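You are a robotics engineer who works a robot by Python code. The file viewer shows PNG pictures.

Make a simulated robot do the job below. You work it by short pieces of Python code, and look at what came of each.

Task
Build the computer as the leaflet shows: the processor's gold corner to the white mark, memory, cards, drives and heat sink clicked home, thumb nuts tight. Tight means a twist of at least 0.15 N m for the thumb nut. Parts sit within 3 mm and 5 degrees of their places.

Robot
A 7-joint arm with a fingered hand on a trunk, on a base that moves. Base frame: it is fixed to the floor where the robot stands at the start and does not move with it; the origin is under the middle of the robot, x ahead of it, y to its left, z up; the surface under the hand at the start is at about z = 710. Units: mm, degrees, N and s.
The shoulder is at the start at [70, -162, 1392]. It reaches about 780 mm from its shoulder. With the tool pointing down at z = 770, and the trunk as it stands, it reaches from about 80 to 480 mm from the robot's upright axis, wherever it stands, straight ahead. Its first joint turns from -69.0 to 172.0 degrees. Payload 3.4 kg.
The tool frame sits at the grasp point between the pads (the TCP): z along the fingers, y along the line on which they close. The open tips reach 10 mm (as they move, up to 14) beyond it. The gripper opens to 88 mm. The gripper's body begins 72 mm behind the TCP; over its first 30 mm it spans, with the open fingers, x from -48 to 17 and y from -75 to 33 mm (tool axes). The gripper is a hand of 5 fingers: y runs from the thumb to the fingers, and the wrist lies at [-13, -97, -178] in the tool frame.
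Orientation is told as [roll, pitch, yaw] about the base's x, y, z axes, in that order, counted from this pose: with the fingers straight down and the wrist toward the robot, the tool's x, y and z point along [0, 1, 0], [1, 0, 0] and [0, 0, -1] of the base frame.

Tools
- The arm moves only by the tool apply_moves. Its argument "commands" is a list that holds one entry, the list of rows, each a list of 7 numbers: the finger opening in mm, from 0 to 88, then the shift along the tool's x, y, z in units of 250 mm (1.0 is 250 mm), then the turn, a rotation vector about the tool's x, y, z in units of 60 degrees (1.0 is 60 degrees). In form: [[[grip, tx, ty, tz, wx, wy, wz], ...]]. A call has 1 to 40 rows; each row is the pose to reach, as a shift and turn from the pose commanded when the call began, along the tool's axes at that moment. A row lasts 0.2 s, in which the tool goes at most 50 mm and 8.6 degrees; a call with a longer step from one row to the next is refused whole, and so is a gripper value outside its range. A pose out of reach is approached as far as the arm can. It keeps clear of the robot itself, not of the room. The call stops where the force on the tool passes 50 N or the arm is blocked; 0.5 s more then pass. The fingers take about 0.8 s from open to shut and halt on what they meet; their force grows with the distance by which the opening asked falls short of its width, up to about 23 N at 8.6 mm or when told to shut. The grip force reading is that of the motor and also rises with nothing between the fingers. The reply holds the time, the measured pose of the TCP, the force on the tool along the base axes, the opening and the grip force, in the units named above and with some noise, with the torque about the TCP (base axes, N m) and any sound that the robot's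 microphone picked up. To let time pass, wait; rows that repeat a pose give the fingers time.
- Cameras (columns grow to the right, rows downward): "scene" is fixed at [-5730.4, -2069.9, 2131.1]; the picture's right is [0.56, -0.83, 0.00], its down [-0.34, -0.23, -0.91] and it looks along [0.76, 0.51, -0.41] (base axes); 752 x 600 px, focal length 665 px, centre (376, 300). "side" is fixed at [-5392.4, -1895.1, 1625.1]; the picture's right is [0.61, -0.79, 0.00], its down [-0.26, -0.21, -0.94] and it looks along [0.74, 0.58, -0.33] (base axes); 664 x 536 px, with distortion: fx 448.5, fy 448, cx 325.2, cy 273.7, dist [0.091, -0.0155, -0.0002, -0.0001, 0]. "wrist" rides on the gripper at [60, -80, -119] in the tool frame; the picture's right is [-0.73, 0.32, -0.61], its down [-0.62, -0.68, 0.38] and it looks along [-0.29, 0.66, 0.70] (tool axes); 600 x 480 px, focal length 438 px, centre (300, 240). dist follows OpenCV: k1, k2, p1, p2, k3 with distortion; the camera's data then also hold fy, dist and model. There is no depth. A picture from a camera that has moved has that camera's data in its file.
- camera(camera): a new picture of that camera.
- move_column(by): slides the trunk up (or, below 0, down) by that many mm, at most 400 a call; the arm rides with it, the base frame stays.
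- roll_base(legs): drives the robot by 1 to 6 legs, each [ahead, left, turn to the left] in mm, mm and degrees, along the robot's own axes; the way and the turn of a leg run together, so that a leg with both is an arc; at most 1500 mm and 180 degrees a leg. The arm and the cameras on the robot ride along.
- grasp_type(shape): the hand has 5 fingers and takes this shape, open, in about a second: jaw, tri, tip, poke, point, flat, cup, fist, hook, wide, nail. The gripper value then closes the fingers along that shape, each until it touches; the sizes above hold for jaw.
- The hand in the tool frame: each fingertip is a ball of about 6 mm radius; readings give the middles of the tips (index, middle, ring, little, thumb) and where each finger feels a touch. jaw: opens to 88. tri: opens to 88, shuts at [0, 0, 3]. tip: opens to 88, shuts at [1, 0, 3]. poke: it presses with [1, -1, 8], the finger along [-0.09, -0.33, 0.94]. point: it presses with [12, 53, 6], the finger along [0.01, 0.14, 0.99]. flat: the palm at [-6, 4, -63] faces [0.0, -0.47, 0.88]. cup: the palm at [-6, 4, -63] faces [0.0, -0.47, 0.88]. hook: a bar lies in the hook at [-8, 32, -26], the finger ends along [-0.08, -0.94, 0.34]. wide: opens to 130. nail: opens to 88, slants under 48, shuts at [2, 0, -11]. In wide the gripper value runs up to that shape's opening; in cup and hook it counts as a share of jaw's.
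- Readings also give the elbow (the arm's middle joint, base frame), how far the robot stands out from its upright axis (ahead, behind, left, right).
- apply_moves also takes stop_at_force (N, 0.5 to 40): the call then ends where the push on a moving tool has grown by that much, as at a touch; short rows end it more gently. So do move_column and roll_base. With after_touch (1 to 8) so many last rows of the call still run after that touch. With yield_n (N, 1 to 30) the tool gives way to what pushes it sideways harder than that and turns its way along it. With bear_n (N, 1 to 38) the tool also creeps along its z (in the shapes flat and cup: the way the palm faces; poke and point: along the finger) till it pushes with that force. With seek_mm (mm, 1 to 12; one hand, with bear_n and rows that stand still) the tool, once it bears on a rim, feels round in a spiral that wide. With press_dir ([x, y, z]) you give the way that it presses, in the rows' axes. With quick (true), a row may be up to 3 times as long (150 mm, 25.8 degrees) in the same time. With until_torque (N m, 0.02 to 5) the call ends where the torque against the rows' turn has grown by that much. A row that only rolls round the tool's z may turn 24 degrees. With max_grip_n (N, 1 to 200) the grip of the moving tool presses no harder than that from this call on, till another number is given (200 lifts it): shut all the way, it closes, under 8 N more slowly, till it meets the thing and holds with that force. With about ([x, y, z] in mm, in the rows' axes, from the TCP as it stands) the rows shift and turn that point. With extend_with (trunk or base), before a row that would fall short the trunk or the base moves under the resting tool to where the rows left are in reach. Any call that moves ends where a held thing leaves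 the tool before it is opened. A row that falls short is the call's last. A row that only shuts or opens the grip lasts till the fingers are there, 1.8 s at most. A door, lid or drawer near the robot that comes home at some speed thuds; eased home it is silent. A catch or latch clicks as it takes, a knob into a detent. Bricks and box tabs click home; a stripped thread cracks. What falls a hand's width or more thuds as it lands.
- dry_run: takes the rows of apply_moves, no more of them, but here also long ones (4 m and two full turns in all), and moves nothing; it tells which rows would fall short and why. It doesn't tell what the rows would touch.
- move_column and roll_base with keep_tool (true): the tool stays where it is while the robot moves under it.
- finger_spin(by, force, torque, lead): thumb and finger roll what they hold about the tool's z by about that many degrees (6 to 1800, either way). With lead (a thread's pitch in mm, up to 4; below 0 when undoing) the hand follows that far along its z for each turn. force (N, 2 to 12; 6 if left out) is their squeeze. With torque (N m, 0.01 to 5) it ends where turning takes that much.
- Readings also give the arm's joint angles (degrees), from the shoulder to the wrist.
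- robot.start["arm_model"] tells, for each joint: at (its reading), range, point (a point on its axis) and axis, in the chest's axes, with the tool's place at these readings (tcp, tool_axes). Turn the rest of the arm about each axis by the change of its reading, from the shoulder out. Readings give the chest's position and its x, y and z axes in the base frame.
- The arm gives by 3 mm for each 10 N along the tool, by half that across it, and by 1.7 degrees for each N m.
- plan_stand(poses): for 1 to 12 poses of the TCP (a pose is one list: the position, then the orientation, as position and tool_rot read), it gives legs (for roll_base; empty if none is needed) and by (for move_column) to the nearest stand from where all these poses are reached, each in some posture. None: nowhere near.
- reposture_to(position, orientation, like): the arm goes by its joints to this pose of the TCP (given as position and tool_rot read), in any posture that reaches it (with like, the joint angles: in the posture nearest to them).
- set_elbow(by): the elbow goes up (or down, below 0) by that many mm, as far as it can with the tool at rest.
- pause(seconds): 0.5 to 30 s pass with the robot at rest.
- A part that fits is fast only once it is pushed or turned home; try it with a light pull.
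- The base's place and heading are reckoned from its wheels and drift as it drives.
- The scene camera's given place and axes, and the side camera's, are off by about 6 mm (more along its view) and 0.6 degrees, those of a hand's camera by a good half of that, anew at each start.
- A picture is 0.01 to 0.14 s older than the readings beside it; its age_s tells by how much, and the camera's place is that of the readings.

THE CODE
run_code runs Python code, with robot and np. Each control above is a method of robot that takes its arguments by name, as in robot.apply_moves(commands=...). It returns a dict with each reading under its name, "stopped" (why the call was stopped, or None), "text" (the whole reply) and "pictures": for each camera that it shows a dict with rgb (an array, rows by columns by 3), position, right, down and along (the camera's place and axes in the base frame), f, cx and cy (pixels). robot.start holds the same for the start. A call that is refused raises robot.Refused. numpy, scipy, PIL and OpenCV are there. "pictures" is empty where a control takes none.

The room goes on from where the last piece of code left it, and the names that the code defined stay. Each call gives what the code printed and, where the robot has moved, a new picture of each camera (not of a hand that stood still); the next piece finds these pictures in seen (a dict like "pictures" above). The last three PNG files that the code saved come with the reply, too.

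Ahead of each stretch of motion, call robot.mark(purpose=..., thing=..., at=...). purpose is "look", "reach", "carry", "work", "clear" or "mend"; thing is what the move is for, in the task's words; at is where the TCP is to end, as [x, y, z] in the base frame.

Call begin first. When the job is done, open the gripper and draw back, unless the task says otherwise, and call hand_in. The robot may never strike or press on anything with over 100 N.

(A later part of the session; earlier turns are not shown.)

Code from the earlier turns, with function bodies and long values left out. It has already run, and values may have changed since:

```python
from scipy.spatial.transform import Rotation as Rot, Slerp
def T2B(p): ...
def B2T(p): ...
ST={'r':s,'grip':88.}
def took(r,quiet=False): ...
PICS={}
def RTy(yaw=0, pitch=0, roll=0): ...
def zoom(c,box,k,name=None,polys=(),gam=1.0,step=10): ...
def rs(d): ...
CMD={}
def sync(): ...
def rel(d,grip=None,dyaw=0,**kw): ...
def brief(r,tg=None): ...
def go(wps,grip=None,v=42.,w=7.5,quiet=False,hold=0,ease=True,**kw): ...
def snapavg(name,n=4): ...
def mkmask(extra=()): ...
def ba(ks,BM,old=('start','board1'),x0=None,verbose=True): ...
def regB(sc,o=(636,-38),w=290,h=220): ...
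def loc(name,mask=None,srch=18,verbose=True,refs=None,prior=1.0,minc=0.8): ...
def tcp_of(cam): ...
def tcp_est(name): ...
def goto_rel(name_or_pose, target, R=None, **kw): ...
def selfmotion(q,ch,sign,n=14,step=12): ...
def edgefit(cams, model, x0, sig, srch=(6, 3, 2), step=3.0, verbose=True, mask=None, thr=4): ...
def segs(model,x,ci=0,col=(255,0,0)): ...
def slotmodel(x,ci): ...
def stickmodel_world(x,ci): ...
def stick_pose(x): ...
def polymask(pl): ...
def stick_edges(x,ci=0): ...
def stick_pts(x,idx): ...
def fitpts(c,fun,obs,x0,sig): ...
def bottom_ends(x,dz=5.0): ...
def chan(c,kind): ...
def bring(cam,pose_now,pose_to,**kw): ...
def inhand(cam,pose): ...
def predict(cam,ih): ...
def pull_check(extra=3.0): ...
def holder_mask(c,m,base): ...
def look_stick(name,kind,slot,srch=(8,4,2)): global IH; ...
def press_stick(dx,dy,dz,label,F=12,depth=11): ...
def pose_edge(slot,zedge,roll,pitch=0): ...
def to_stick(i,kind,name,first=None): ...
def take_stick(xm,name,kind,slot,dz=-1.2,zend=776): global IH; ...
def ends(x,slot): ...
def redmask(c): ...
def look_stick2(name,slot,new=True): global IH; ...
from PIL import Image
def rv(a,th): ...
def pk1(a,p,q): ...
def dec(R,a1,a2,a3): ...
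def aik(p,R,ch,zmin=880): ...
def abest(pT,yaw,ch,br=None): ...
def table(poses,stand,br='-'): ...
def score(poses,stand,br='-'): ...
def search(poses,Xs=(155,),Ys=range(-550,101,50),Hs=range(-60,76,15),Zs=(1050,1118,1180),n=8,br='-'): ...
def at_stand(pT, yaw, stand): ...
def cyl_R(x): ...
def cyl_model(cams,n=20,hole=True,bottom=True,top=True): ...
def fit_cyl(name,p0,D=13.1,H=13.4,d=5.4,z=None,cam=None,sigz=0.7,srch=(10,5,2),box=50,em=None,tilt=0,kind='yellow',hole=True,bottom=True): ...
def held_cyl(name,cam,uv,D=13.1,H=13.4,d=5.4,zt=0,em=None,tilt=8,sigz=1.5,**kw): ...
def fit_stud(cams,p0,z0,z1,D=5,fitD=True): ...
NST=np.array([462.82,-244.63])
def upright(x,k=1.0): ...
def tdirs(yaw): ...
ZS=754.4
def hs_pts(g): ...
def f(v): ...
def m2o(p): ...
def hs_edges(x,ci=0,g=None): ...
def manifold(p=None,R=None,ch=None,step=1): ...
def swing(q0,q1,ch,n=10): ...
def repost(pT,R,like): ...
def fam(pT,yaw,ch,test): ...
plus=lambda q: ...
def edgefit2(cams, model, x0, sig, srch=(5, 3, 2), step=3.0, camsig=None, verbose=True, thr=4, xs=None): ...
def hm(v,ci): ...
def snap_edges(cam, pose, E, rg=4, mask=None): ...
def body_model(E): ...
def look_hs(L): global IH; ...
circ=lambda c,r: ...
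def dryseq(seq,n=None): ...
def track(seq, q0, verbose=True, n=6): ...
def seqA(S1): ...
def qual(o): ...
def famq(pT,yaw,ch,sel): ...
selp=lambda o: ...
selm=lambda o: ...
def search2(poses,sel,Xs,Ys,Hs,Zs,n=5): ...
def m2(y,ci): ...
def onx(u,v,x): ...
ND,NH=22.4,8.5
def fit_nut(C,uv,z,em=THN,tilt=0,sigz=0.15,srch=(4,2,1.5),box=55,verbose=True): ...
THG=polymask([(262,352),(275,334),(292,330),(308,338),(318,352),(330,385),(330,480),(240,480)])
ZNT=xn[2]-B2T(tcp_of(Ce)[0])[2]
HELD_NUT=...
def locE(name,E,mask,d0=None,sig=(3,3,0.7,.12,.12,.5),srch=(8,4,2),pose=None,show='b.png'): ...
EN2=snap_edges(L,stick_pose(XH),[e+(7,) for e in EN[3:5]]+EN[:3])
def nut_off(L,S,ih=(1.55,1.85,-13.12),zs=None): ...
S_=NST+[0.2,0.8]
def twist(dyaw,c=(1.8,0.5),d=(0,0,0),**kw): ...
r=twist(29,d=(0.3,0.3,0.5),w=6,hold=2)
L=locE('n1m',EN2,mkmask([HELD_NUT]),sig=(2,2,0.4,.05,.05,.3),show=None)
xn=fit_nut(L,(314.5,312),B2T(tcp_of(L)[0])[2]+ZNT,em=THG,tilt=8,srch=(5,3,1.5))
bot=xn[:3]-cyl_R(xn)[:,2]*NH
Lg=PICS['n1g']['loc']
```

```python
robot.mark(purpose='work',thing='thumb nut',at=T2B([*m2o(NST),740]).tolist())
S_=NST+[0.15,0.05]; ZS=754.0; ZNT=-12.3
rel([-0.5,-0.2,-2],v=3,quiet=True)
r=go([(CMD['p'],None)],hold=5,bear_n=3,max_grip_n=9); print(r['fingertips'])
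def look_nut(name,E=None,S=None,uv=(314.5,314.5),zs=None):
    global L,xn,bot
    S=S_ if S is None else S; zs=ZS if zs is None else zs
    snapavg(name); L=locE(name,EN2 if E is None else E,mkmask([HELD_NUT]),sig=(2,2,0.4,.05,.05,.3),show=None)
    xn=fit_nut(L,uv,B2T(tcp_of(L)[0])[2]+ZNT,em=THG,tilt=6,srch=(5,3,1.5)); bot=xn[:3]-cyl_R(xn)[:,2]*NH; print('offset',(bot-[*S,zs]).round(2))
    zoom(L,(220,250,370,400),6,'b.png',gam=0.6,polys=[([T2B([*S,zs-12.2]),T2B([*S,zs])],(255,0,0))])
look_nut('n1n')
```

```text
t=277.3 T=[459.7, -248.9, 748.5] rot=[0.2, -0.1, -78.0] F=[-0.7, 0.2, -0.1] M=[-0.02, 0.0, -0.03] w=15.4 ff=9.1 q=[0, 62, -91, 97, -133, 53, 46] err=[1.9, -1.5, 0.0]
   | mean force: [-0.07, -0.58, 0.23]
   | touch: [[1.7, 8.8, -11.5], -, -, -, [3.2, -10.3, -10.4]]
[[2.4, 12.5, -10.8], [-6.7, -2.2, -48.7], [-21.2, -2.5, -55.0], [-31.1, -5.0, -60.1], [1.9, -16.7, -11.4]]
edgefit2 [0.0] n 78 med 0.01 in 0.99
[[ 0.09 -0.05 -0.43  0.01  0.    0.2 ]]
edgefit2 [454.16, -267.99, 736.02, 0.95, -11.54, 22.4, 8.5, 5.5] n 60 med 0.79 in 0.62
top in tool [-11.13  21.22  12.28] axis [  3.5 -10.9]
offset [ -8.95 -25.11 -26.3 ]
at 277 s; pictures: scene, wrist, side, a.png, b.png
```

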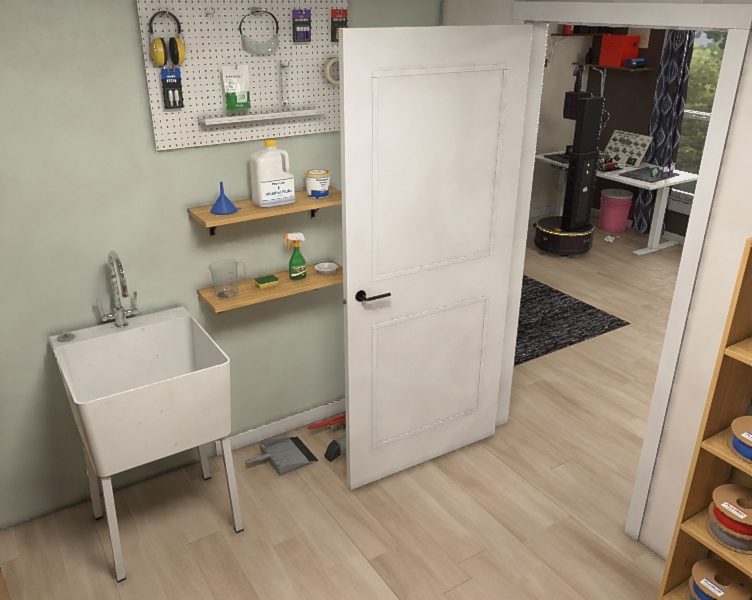

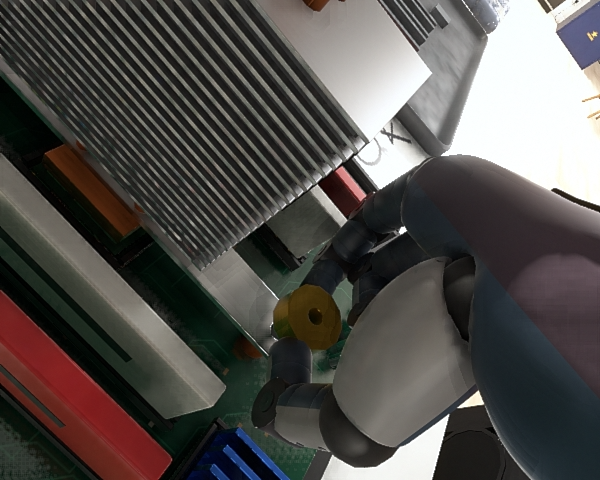

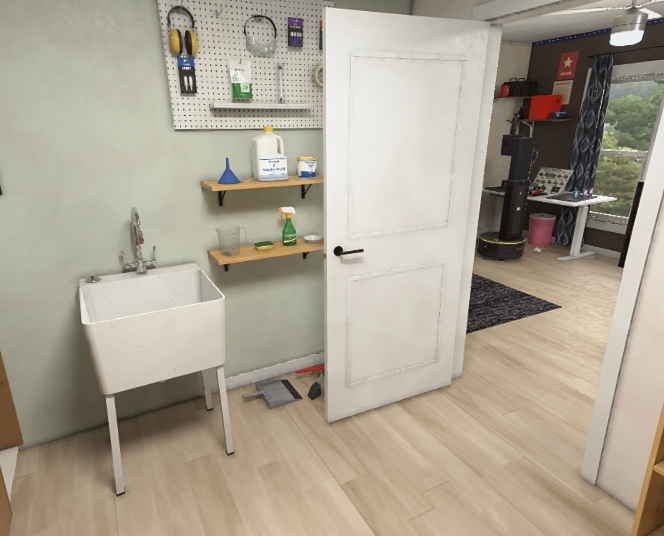

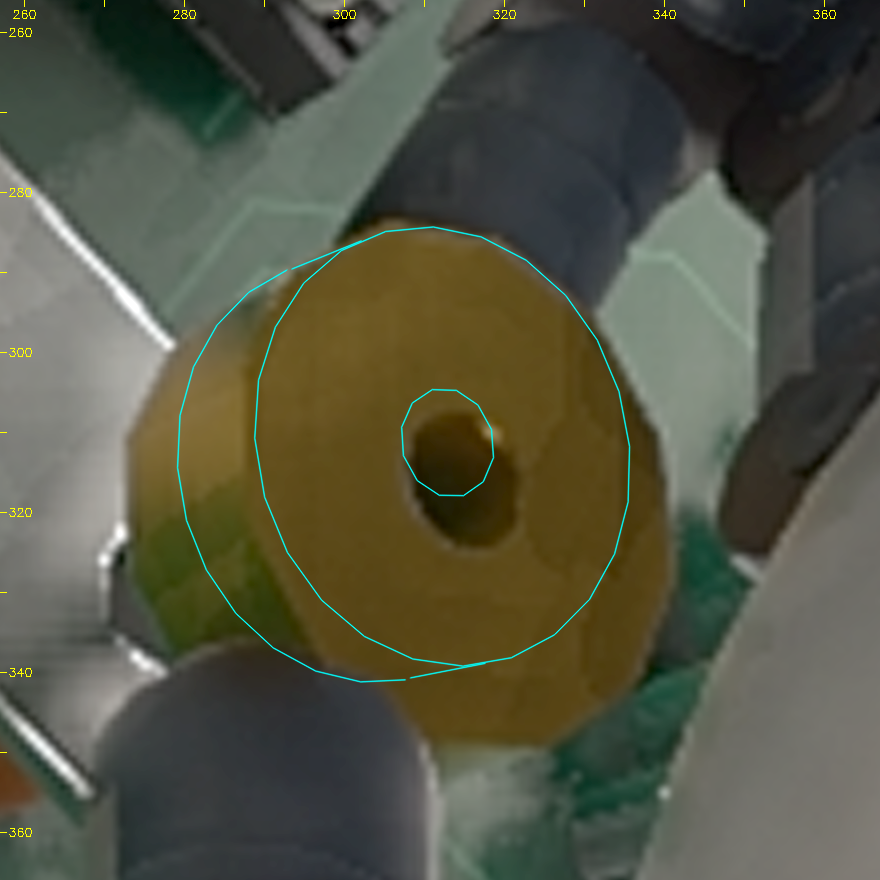

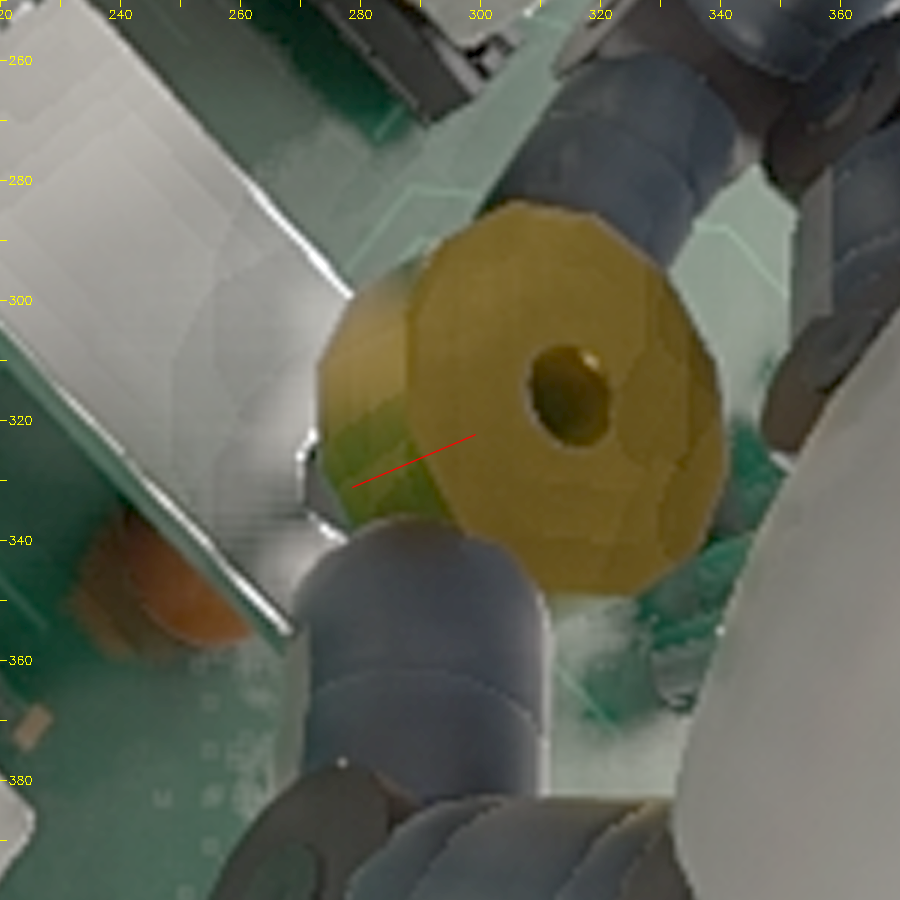

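```python
ZNT=12.6
xn=fit_nut(L,(315,316),B2T(tcp_of(L)[0])[2]+ZNT,em=THG,tilt=6,srch=(5,3,1.5)); bot=xn[:3]-cyl_R(xn)[:,2]*NH; print('offset',(bot-[*S_,ZS]).round(2))
r=go([(CMD['p'],None)],hold=6,bear_n=3); print(r['fingertips'])
look_nut('n1o')
```

```text
edgefit2 [462.23, -245.92, 760.91, 2.7, -1.45, 22.4, 8.5, 5.5] n 83 med 0.26 in 0.96
top in tool [  1.51   1.39 -12.59] axis [ 3.1 -0.8]
offset [-1.14 -1.55 -1.58]
t=278.9 T=[460.2, -249.6, 742.4] rot=[0.2, -0.1, -78.0] F=[-0.7, -0.9, -0.2] M=[0.04, -0.02, 0.0] w=15.3 ff=8.8 q=[0, 61, -91, 96, -133, 52, 46] err=[2.4, -2.1, 0.0]
   | mean force: [-0.51, -0.77, 0.04]
   | touch: [[2.1, 8.7, -11.0], -, -, -, [2.2, -11.1, -10.9]]
[[2.4, 12.5, -10.8], [-6.7, -2.2, -48.7], [-21.2, -2.5, -55.0], [-31.1, -5.0, -60.1], [1.9, -16.7, -11.4]]
edgefit2 [0.0] n 67 med 0.06 in 0.99
[[ 0.17  0.24  0.58 -0.01 -0.    0.16]]
edgefit2 [461.79, -246.65, 756.09, -1.23, -0.31, 22.4, 8.5, 5.5] n 84 med 0.26 in 0.9
top in tool [  0.68   1.56 -12.59] axis [-0.9 -0.4]
offset [-1.   -2.11 -6.41]
at 279 s; pictures: scene, wrist, side, a.png, b.png
```

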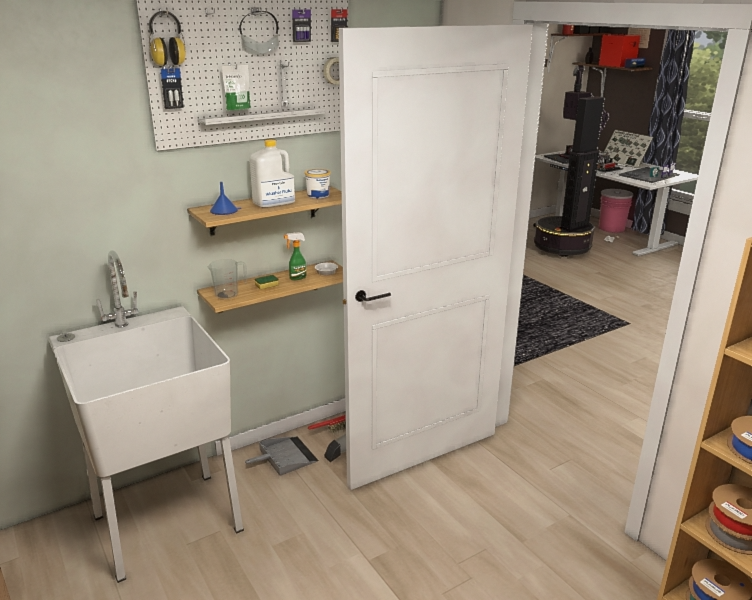

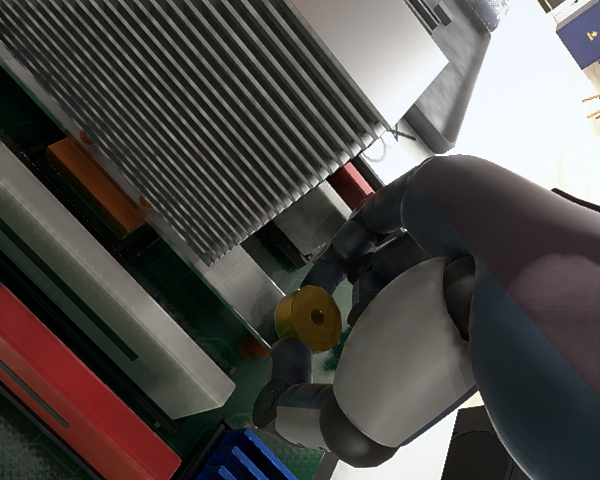

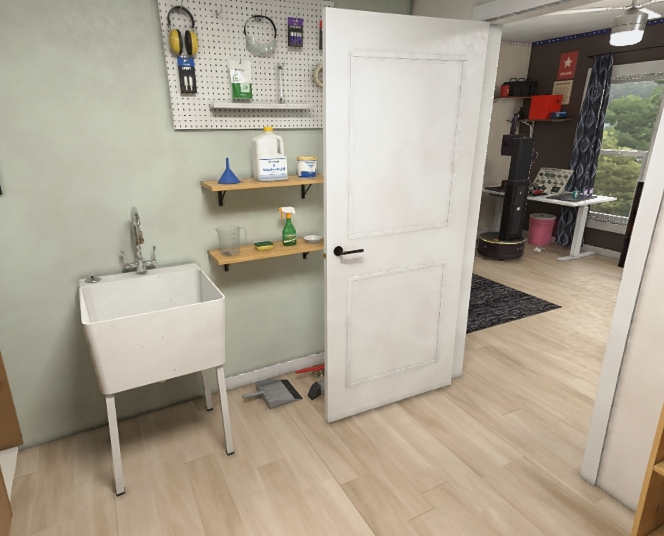

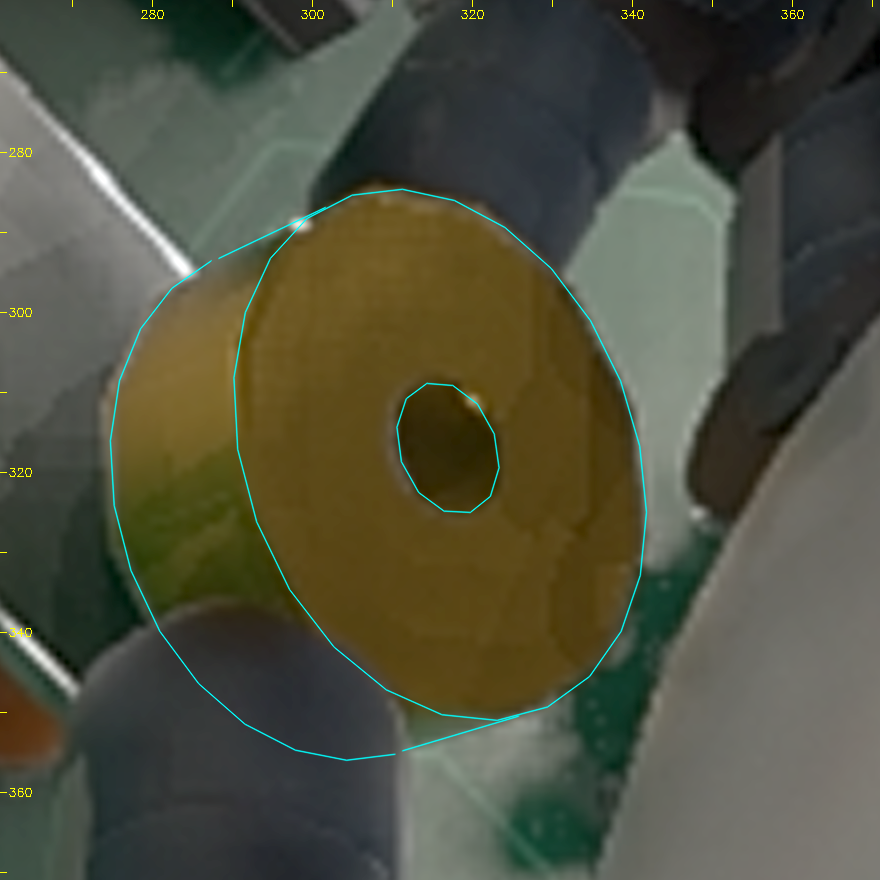

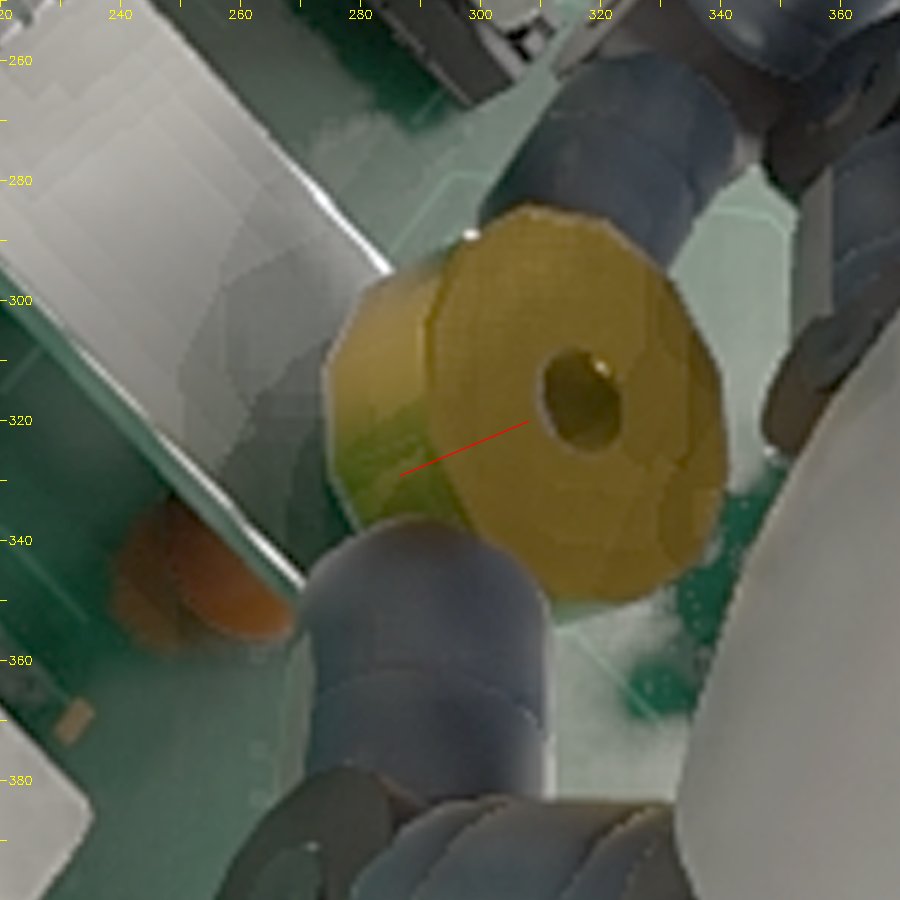

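```python
r=rel([0.3,0.6,0],hold=7,bear_n=3); print(r['fingertips'])
look_nut('n1p',uv=(317,317))
```

```text
t=280.7 T=[459.7, -249.6, 741.2] rot=[0.2, -0.2, -78.0] F=[-0.8, -2.3, 1.6] M=[-0.05, -0.02, -0.02] w=15.3 ff=9.3 q=[0, 61, -91, 95, -132, 52, 45] err=[1.7, -2.7, 0.0]
   | mean force: [-1.47, -2.23, 2.11]
   | touch: [[2.2, 9.8, -11.2], -, -, -, [1.8, -11.0, -11.2]]
[[2.0, 12.8, -11.5], [-6.7, -2.2, -48.7], [-21.2, -2.5, -55.0], [-31.1, -5.0, -60.1], [1.5, -15.0, -10.7]]
edgefit2 [0.0] n 64 med 0.2 in 0.98
[[-0.13  0.58  0.42 -0.01 -0.    0.16]]
edgefit2 [461.78, -247.04, 754.43, -1.36, 0.1, 22.4, 8.5, 5.5] n 87 med 0.31 in 0.9
top in tool [  0.71   2.1  -12.59] axis [-1.1  0.1]
offset [-0.99 -2.45 -8.07]
at 281 s; pictures: scene, wrist, side, a.png, b.png
```

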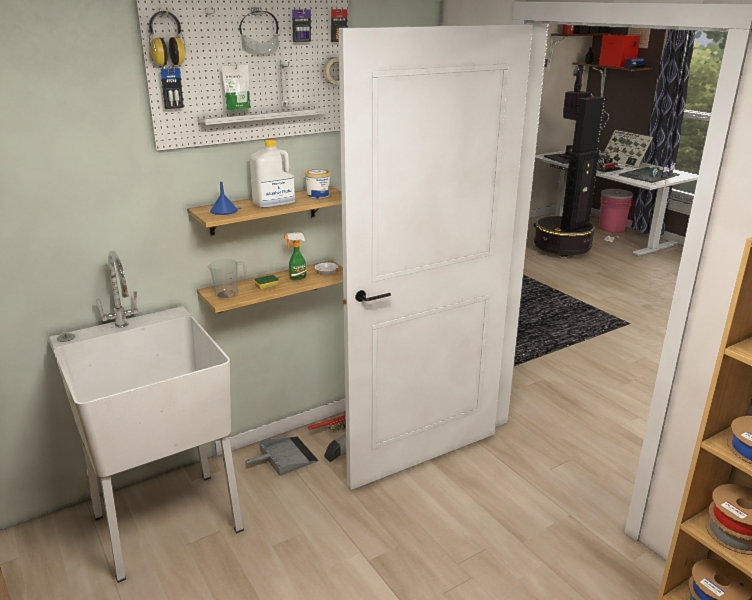

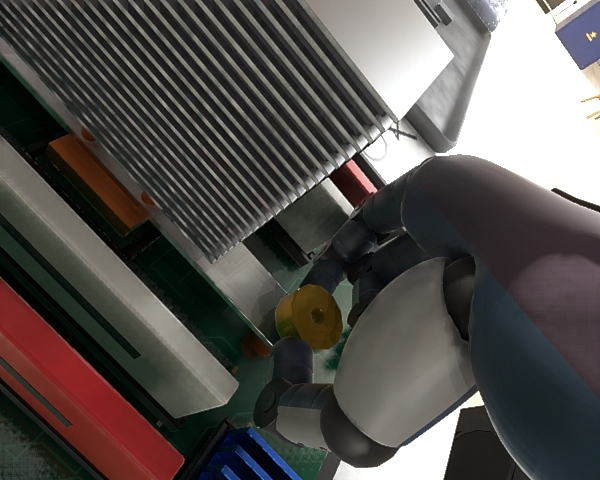

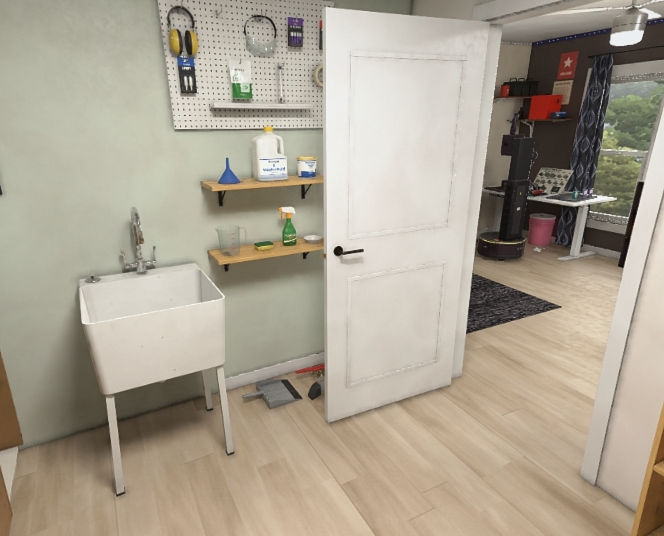

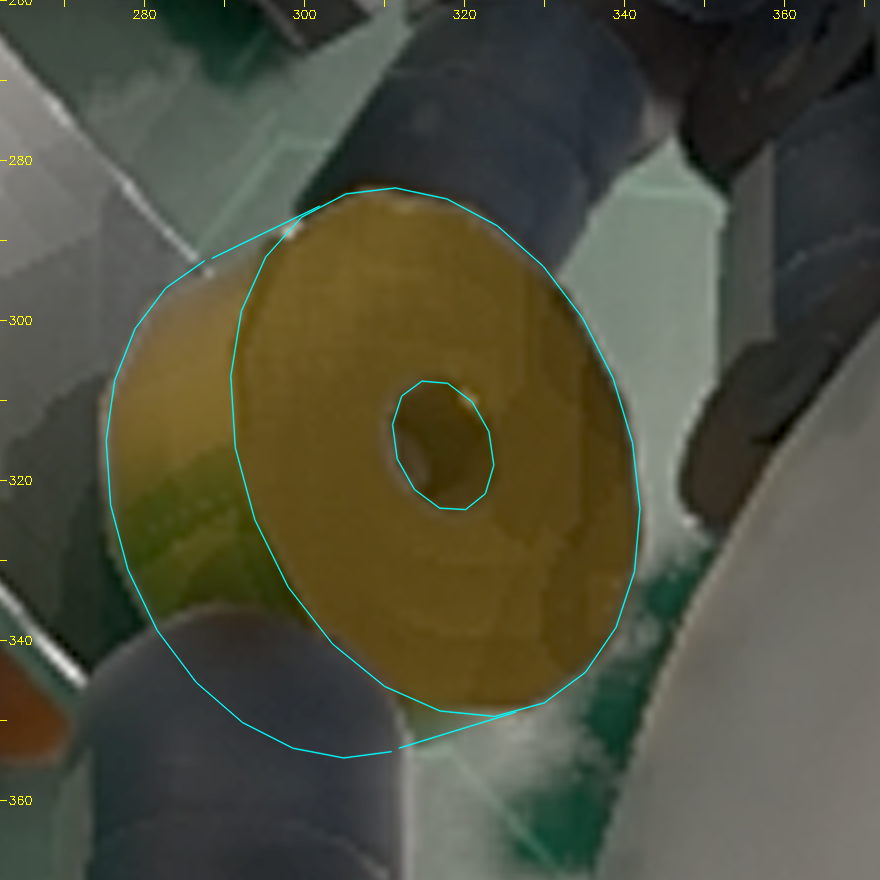

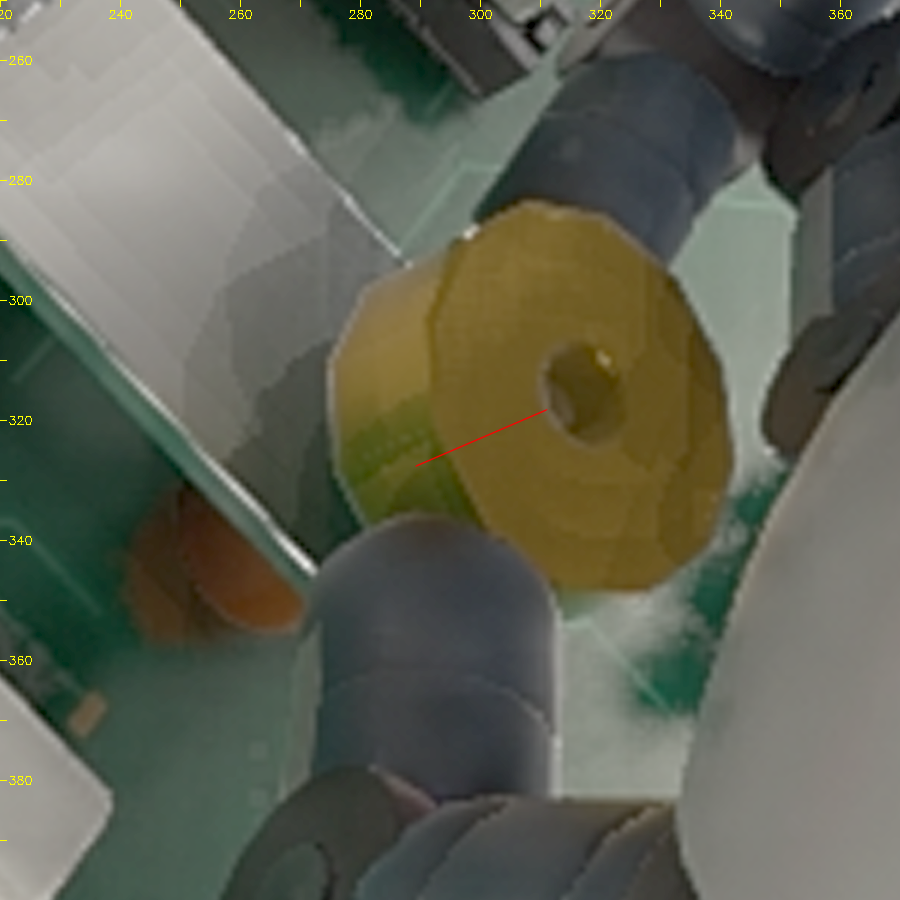

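```python
def spin(**kw):
    r=robot.finger_spin(**kw); took(r,True); brief(r); ST['grip']=float(r['width']); sync(); return r
r=spin(by=360,force=6,lead=1.5); print(r['fingertips'])
snapavg('n1q'); L=locE('n1q',EN2,mkmask([HELD_NUT]),sig=(2,2,0.4,.05,.05,.3),show=None)
def nut_scale(L,S,z0,z1,name='b.png',box=(240,250,370,380)):
    zoom(L,box,7,name,gam=0.6,polys=[([T2B([*S,z])],(255,0,0) if (z-z0)%4 else (0,255,255)) for z in np.arange(z0,z1+.1,2)])
nut_scale(L,S_,746,760)
```

```text
t=305.1 T=[459.9, -245.7, 739.5] rot=[0.1, -0.3, -77.9] F=[0.1, 2.0, 1.8] M=[-0.12, -0.04, 0.04] w=21.6 ff=0.0 q=[0, 60, -91, 94, -132, 52, 45]
   | touch: [[7.9, 43.3, -23.6], -, -, -, -]
   | fingers rolled: 361.0
   | strokes: 12
[[7.5, 15.4, -10.3], [-7.3, -1.8, -43.2], [-20.4, -4.1, -50.0], [-31.7, -6.5, -55.0], [-3.6, -16.8, -10.7]]
edgefit2 [0.0] n 58 med 0.13 in 1.0
[[ 0.46  0.66 -0.07  0.    0.    0.25]]
at 305 s; pictures: scene, wrist, side, b.png
```

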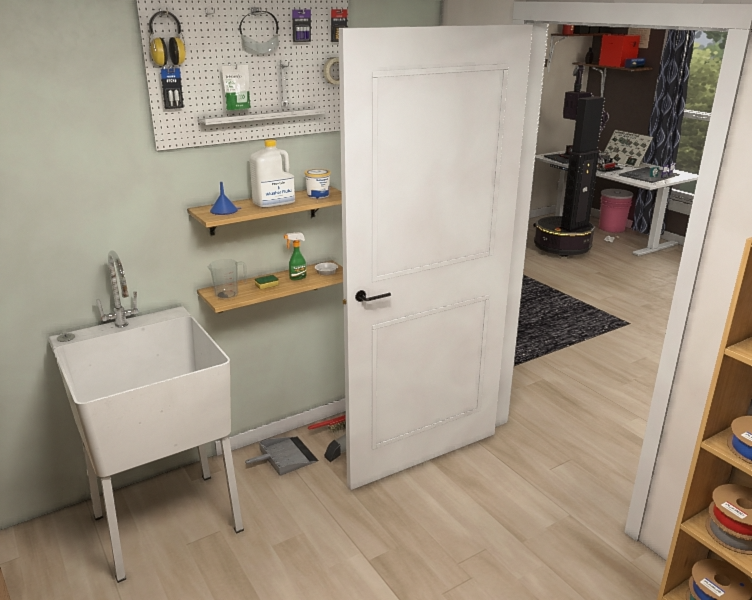

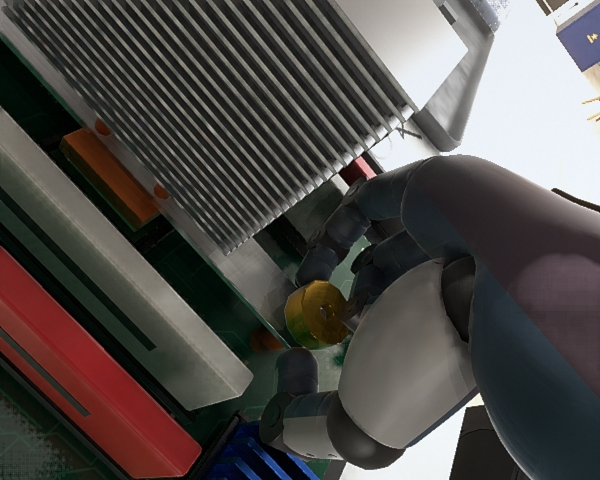

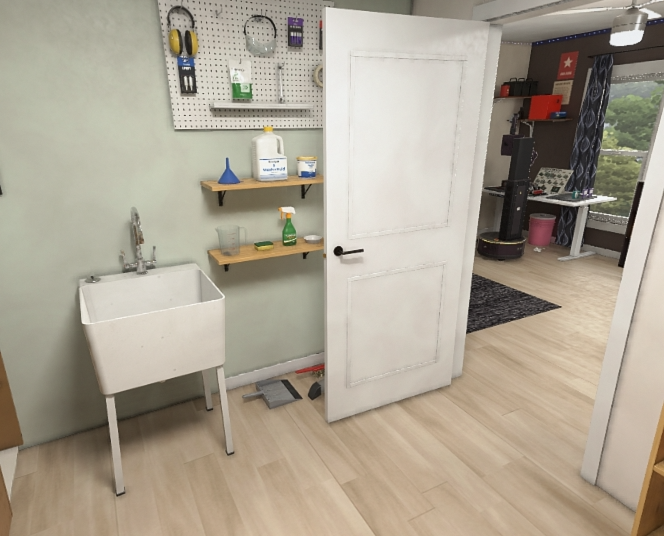

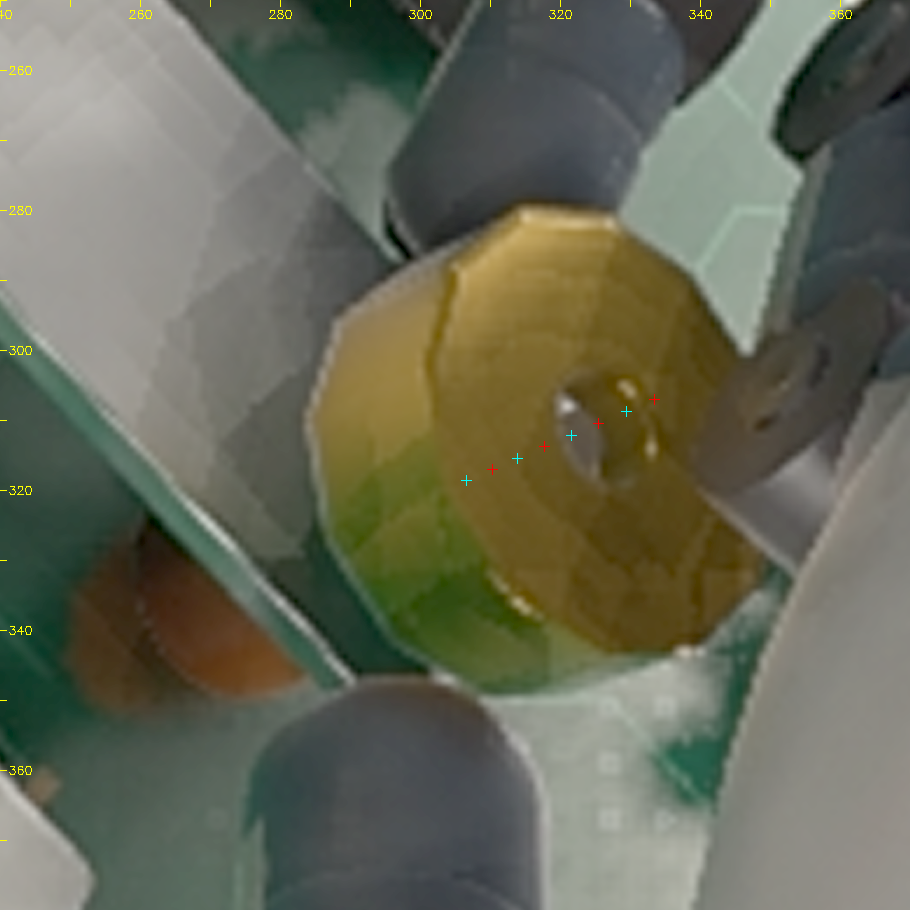

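```python
robot.mark(purpose='work',thing='thumb nut',at=T2B([*m2o(NST),755]).tolist())
pa,Ra=tcp_of(L); corr_=B2T(CMD['p']-pa); print(corr_)
p=B2T(CMD['p'])
go([(T2B(p+[-0.5,0,8]),None,24),(T2B(p+[0,0,39]),RTy(-87),30)],v=25,quiet=True)
r=robot.grasp_type(shape='tip'); took(r,True); ST['grip']=88.
xd,yd=tdirs(-87); tg=S_-0.6*xd-0.6*yd+corr_[:2]
go([(T2B([*tg,777]),None,34)],hold=2,quiet=True)
r=go([(T2B([*tg,755.5]),None,30)],v=8,stop_at_force=3,hold=1); print(r['fingertips'])
snapavg('n1r'); L=locE('n1r',EN2,mkmask([HELD_NUT]),sig=(2,2,0.4,.05,.05,.3),show=None)
pa,Ra=tcp_of(L); print('stud in tool',(Ra.T@(T2B([*S_,756.3])-pa)).round(2))
nut_scale(L,S_,746,760)
```

```text
[-1.81242682 -3.75840145 -0.13399451]
t=310.0 T=[460.9, -251.3, 756.0] rot=[-0.0, 0.2, -86.7] F=[-0.1, 0.5, 0.2] M=[-0.05, -0.0, 0.03] w=30.9 ff=0.3 q=[-2, 65, -89, 98, -128, 48, 48] err=[0.4, -3.6, 0.5]
[[0.2, 20.4, 2.4], [-6.5, -3.7, -39.5], [-21.4, -6.3, -47.2], [-29.7, -6.7, -52.0], [0.2, -22.5, 2.2]]
edgefit2 [0.0] n 103 med 0.15 in 0.92
[[0.08 0.59 0.02 0.   0.   0.1 ]]
stud in tool [ 1.8  -1.76 -0.32]
at 310 s; pictures: scene, wrist, side, b.png
```

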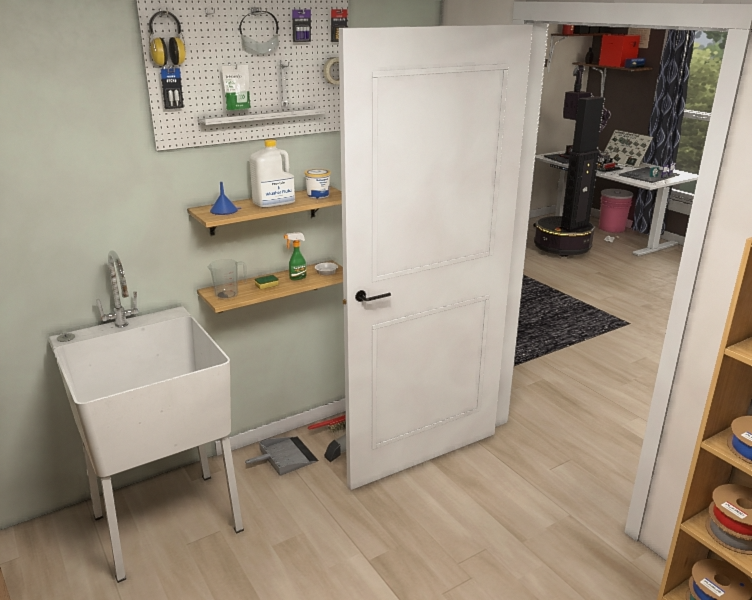

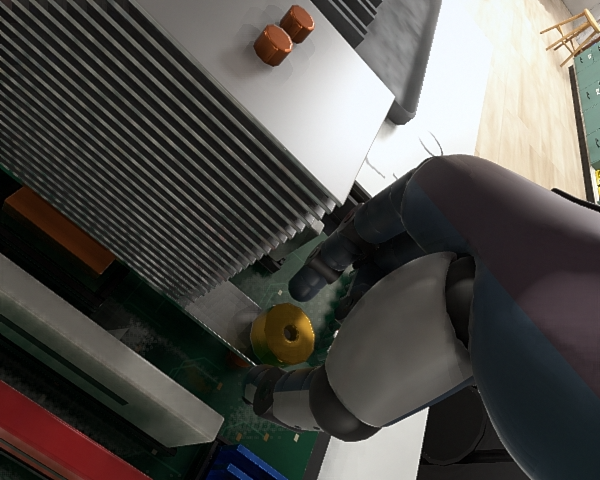

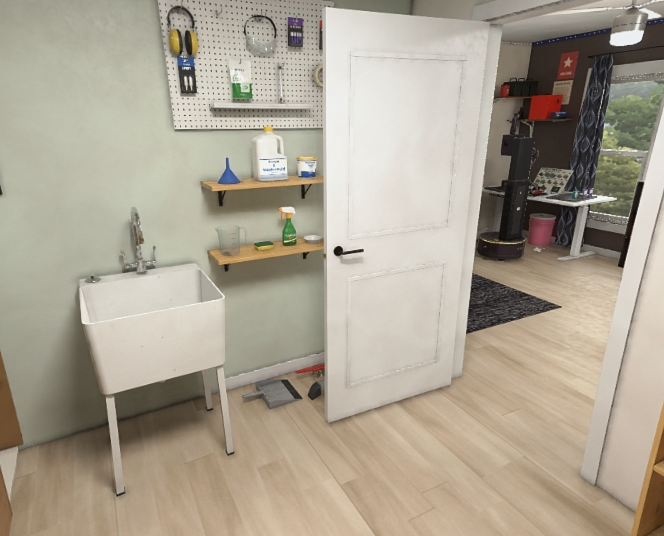

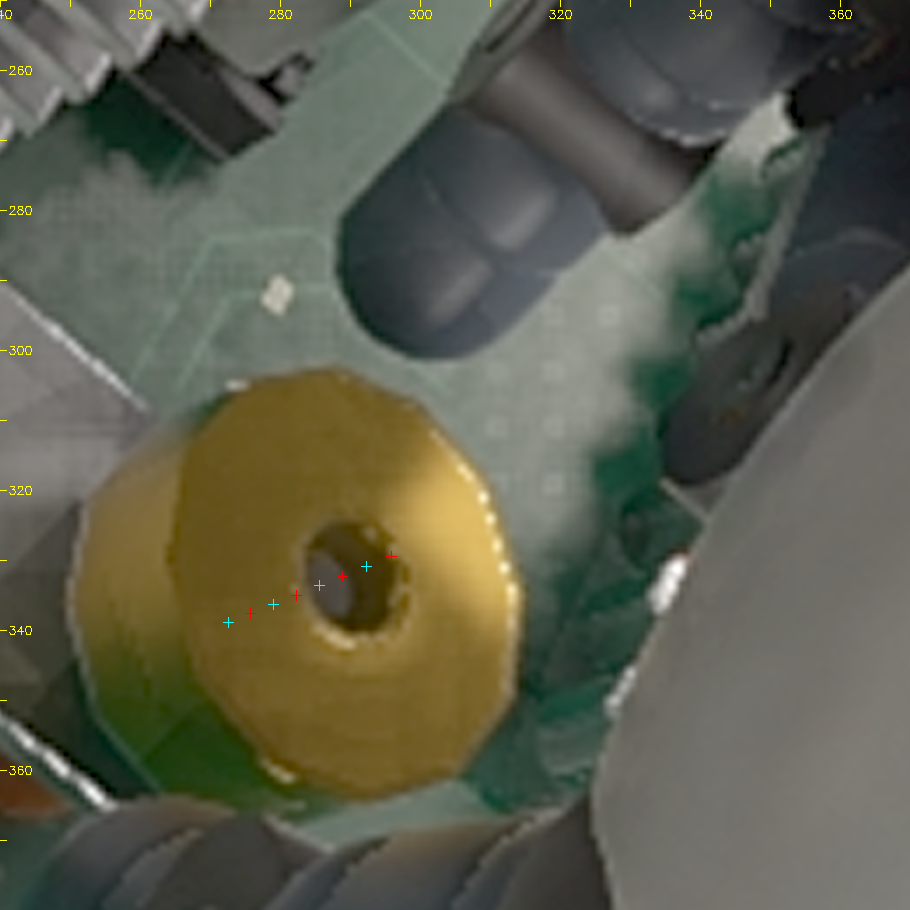

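```python
rel([1.2,1.5,-1.0],v=3)
r=spin(by=720,force=7,lead=1.25,torque=0.1); print(r['fingertips'])
snapavg('n1s'); L=locE('n1s',EN2,mkmask([HELD_NUT]),sig=(2,2,0.4,.05,.05,.3),show=None)
pa,Ra=tcp_of(L); print('stud in tool',(Ra.T@(T2B([*S_,754])-pa)).round(2))
nut_scale(L,S_,746,760)
```

```text
t=310.5 T=[461.3, -249.4, 754.8] rot=[0.0, 0.2, -86.8] F=[0.3, -0.3, -0.1] M=[-0.01, -0.02, 0.01] w=30.9 ff=0.1 q=[-2, 65, -89, 98, -127, 48, 47] err=[-0.4, -3.2, 0.3]
t=348.8 T=[460.2, -249.5, 753.1] rot=[-0.0, 0.2, -86.7] F=[0.4, 0.4, -0.5] M=[-0.03, -0.0, -0.03] w=23.6 ff=0.0 q=[-2, 64, -89, 97, -127, 48, 47]
   | mean force: [-0.02, -0.16, -0.06]
   | fingers rolled: 727.0
   | strokes: 18
[[7.4, 16.0, 3.2], [-7.7, -2.7, -43.3], [-21.3, -5.8, -49.7], [-31.0, -7.1, -54.2], [-6.2, -19.2, 2.9]]
edgefit2 [0.0] n 93 med 0.01 in 0.96
[[ 0.81  0.67 -0.14  0.    0.    0.16]]
stud in tool [ 0.9  -0.36 -0.86]
at 349 s; pictures: scene, wrist, side, b.png
```

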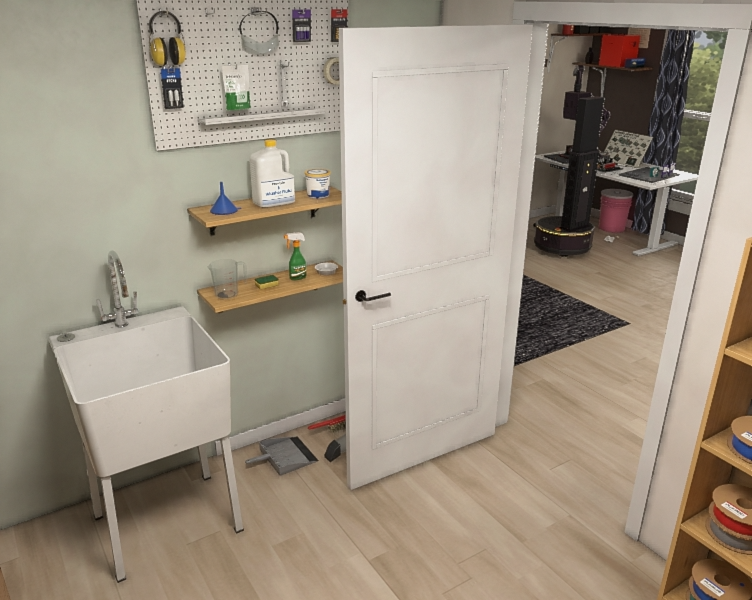

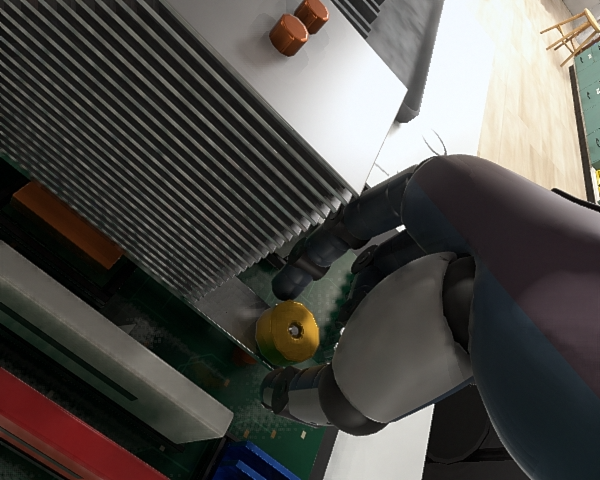

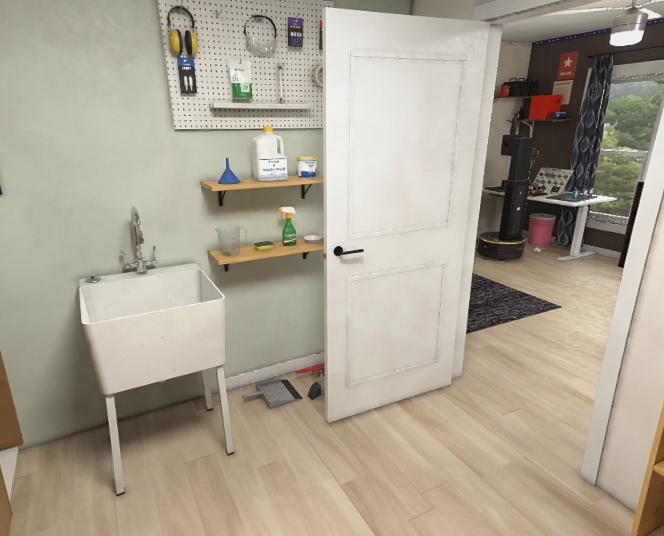

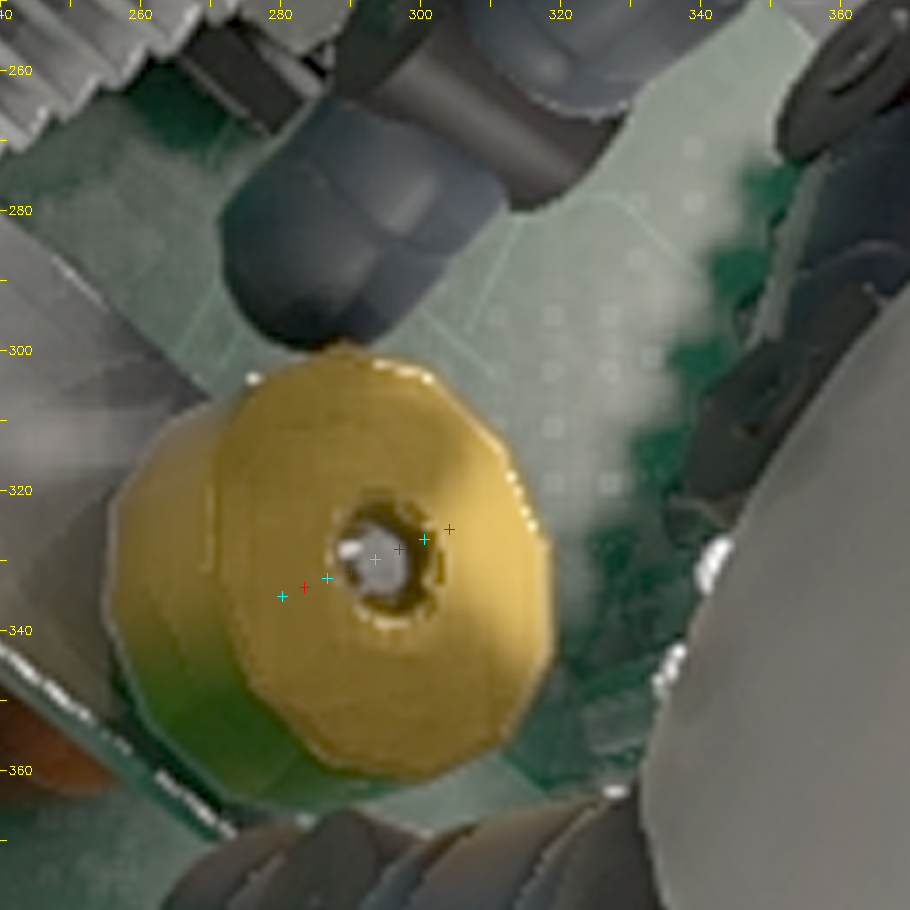

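```python
def after_spin(name,E,S,z0=746,z1=760,mask=None):
    global L
    snapavg(name); L=locE(name,E,mkmask([[(250,250),(350,250),(350,480),(240,480)]]) if mask is None else mask,sig=(2,2,0.4,.05,.05,.3),show=None)
    pa,Ra=tcp_of(L); print('stud top in tool',(Ra.T@(T2B([*S,ZS])-pa)).round(2)); nut_scale(L,S,z0,z1)
r=spin(by=1500,force=8,lead=1.25,torque=0.1); print(r['fingertips']); after_spin('n1t',EN2,S_)
```

```text
t=386.1 T=[462.5, -248.6, 750.8] rot=[0.3, 0.3, -77.2] F=[0.1, 1.1, 0.6] M=[0.01, 0.01, 0.02] w=26.6 ff=0.0 q=[-2, 63, -89, 98, -135, 53, 46]
   | mean force: [-0.09, -0.13, -0.12]
   | fingers rolled: 369.0
   | strokes: 11
   | stopped: the twist at the wrist rose to the torque asked for
[[0.0, 18.1, 3.1], [-7.2, -3.8, -40.1], [-21.3, -6.5, -48.2], [-29.9, -7.0, -54.1], [0.2, -18.7, 2.0]]
edgefit2 [0.0] n 76 med 0.2 in 0.95
[[ 0.07  0.33 -0.32  0.01  0.    0.29]]
stud top in tool [-0.44 -0.43 -2.79]
at 386 s; pictures: scene, wrist, side, b.png
```

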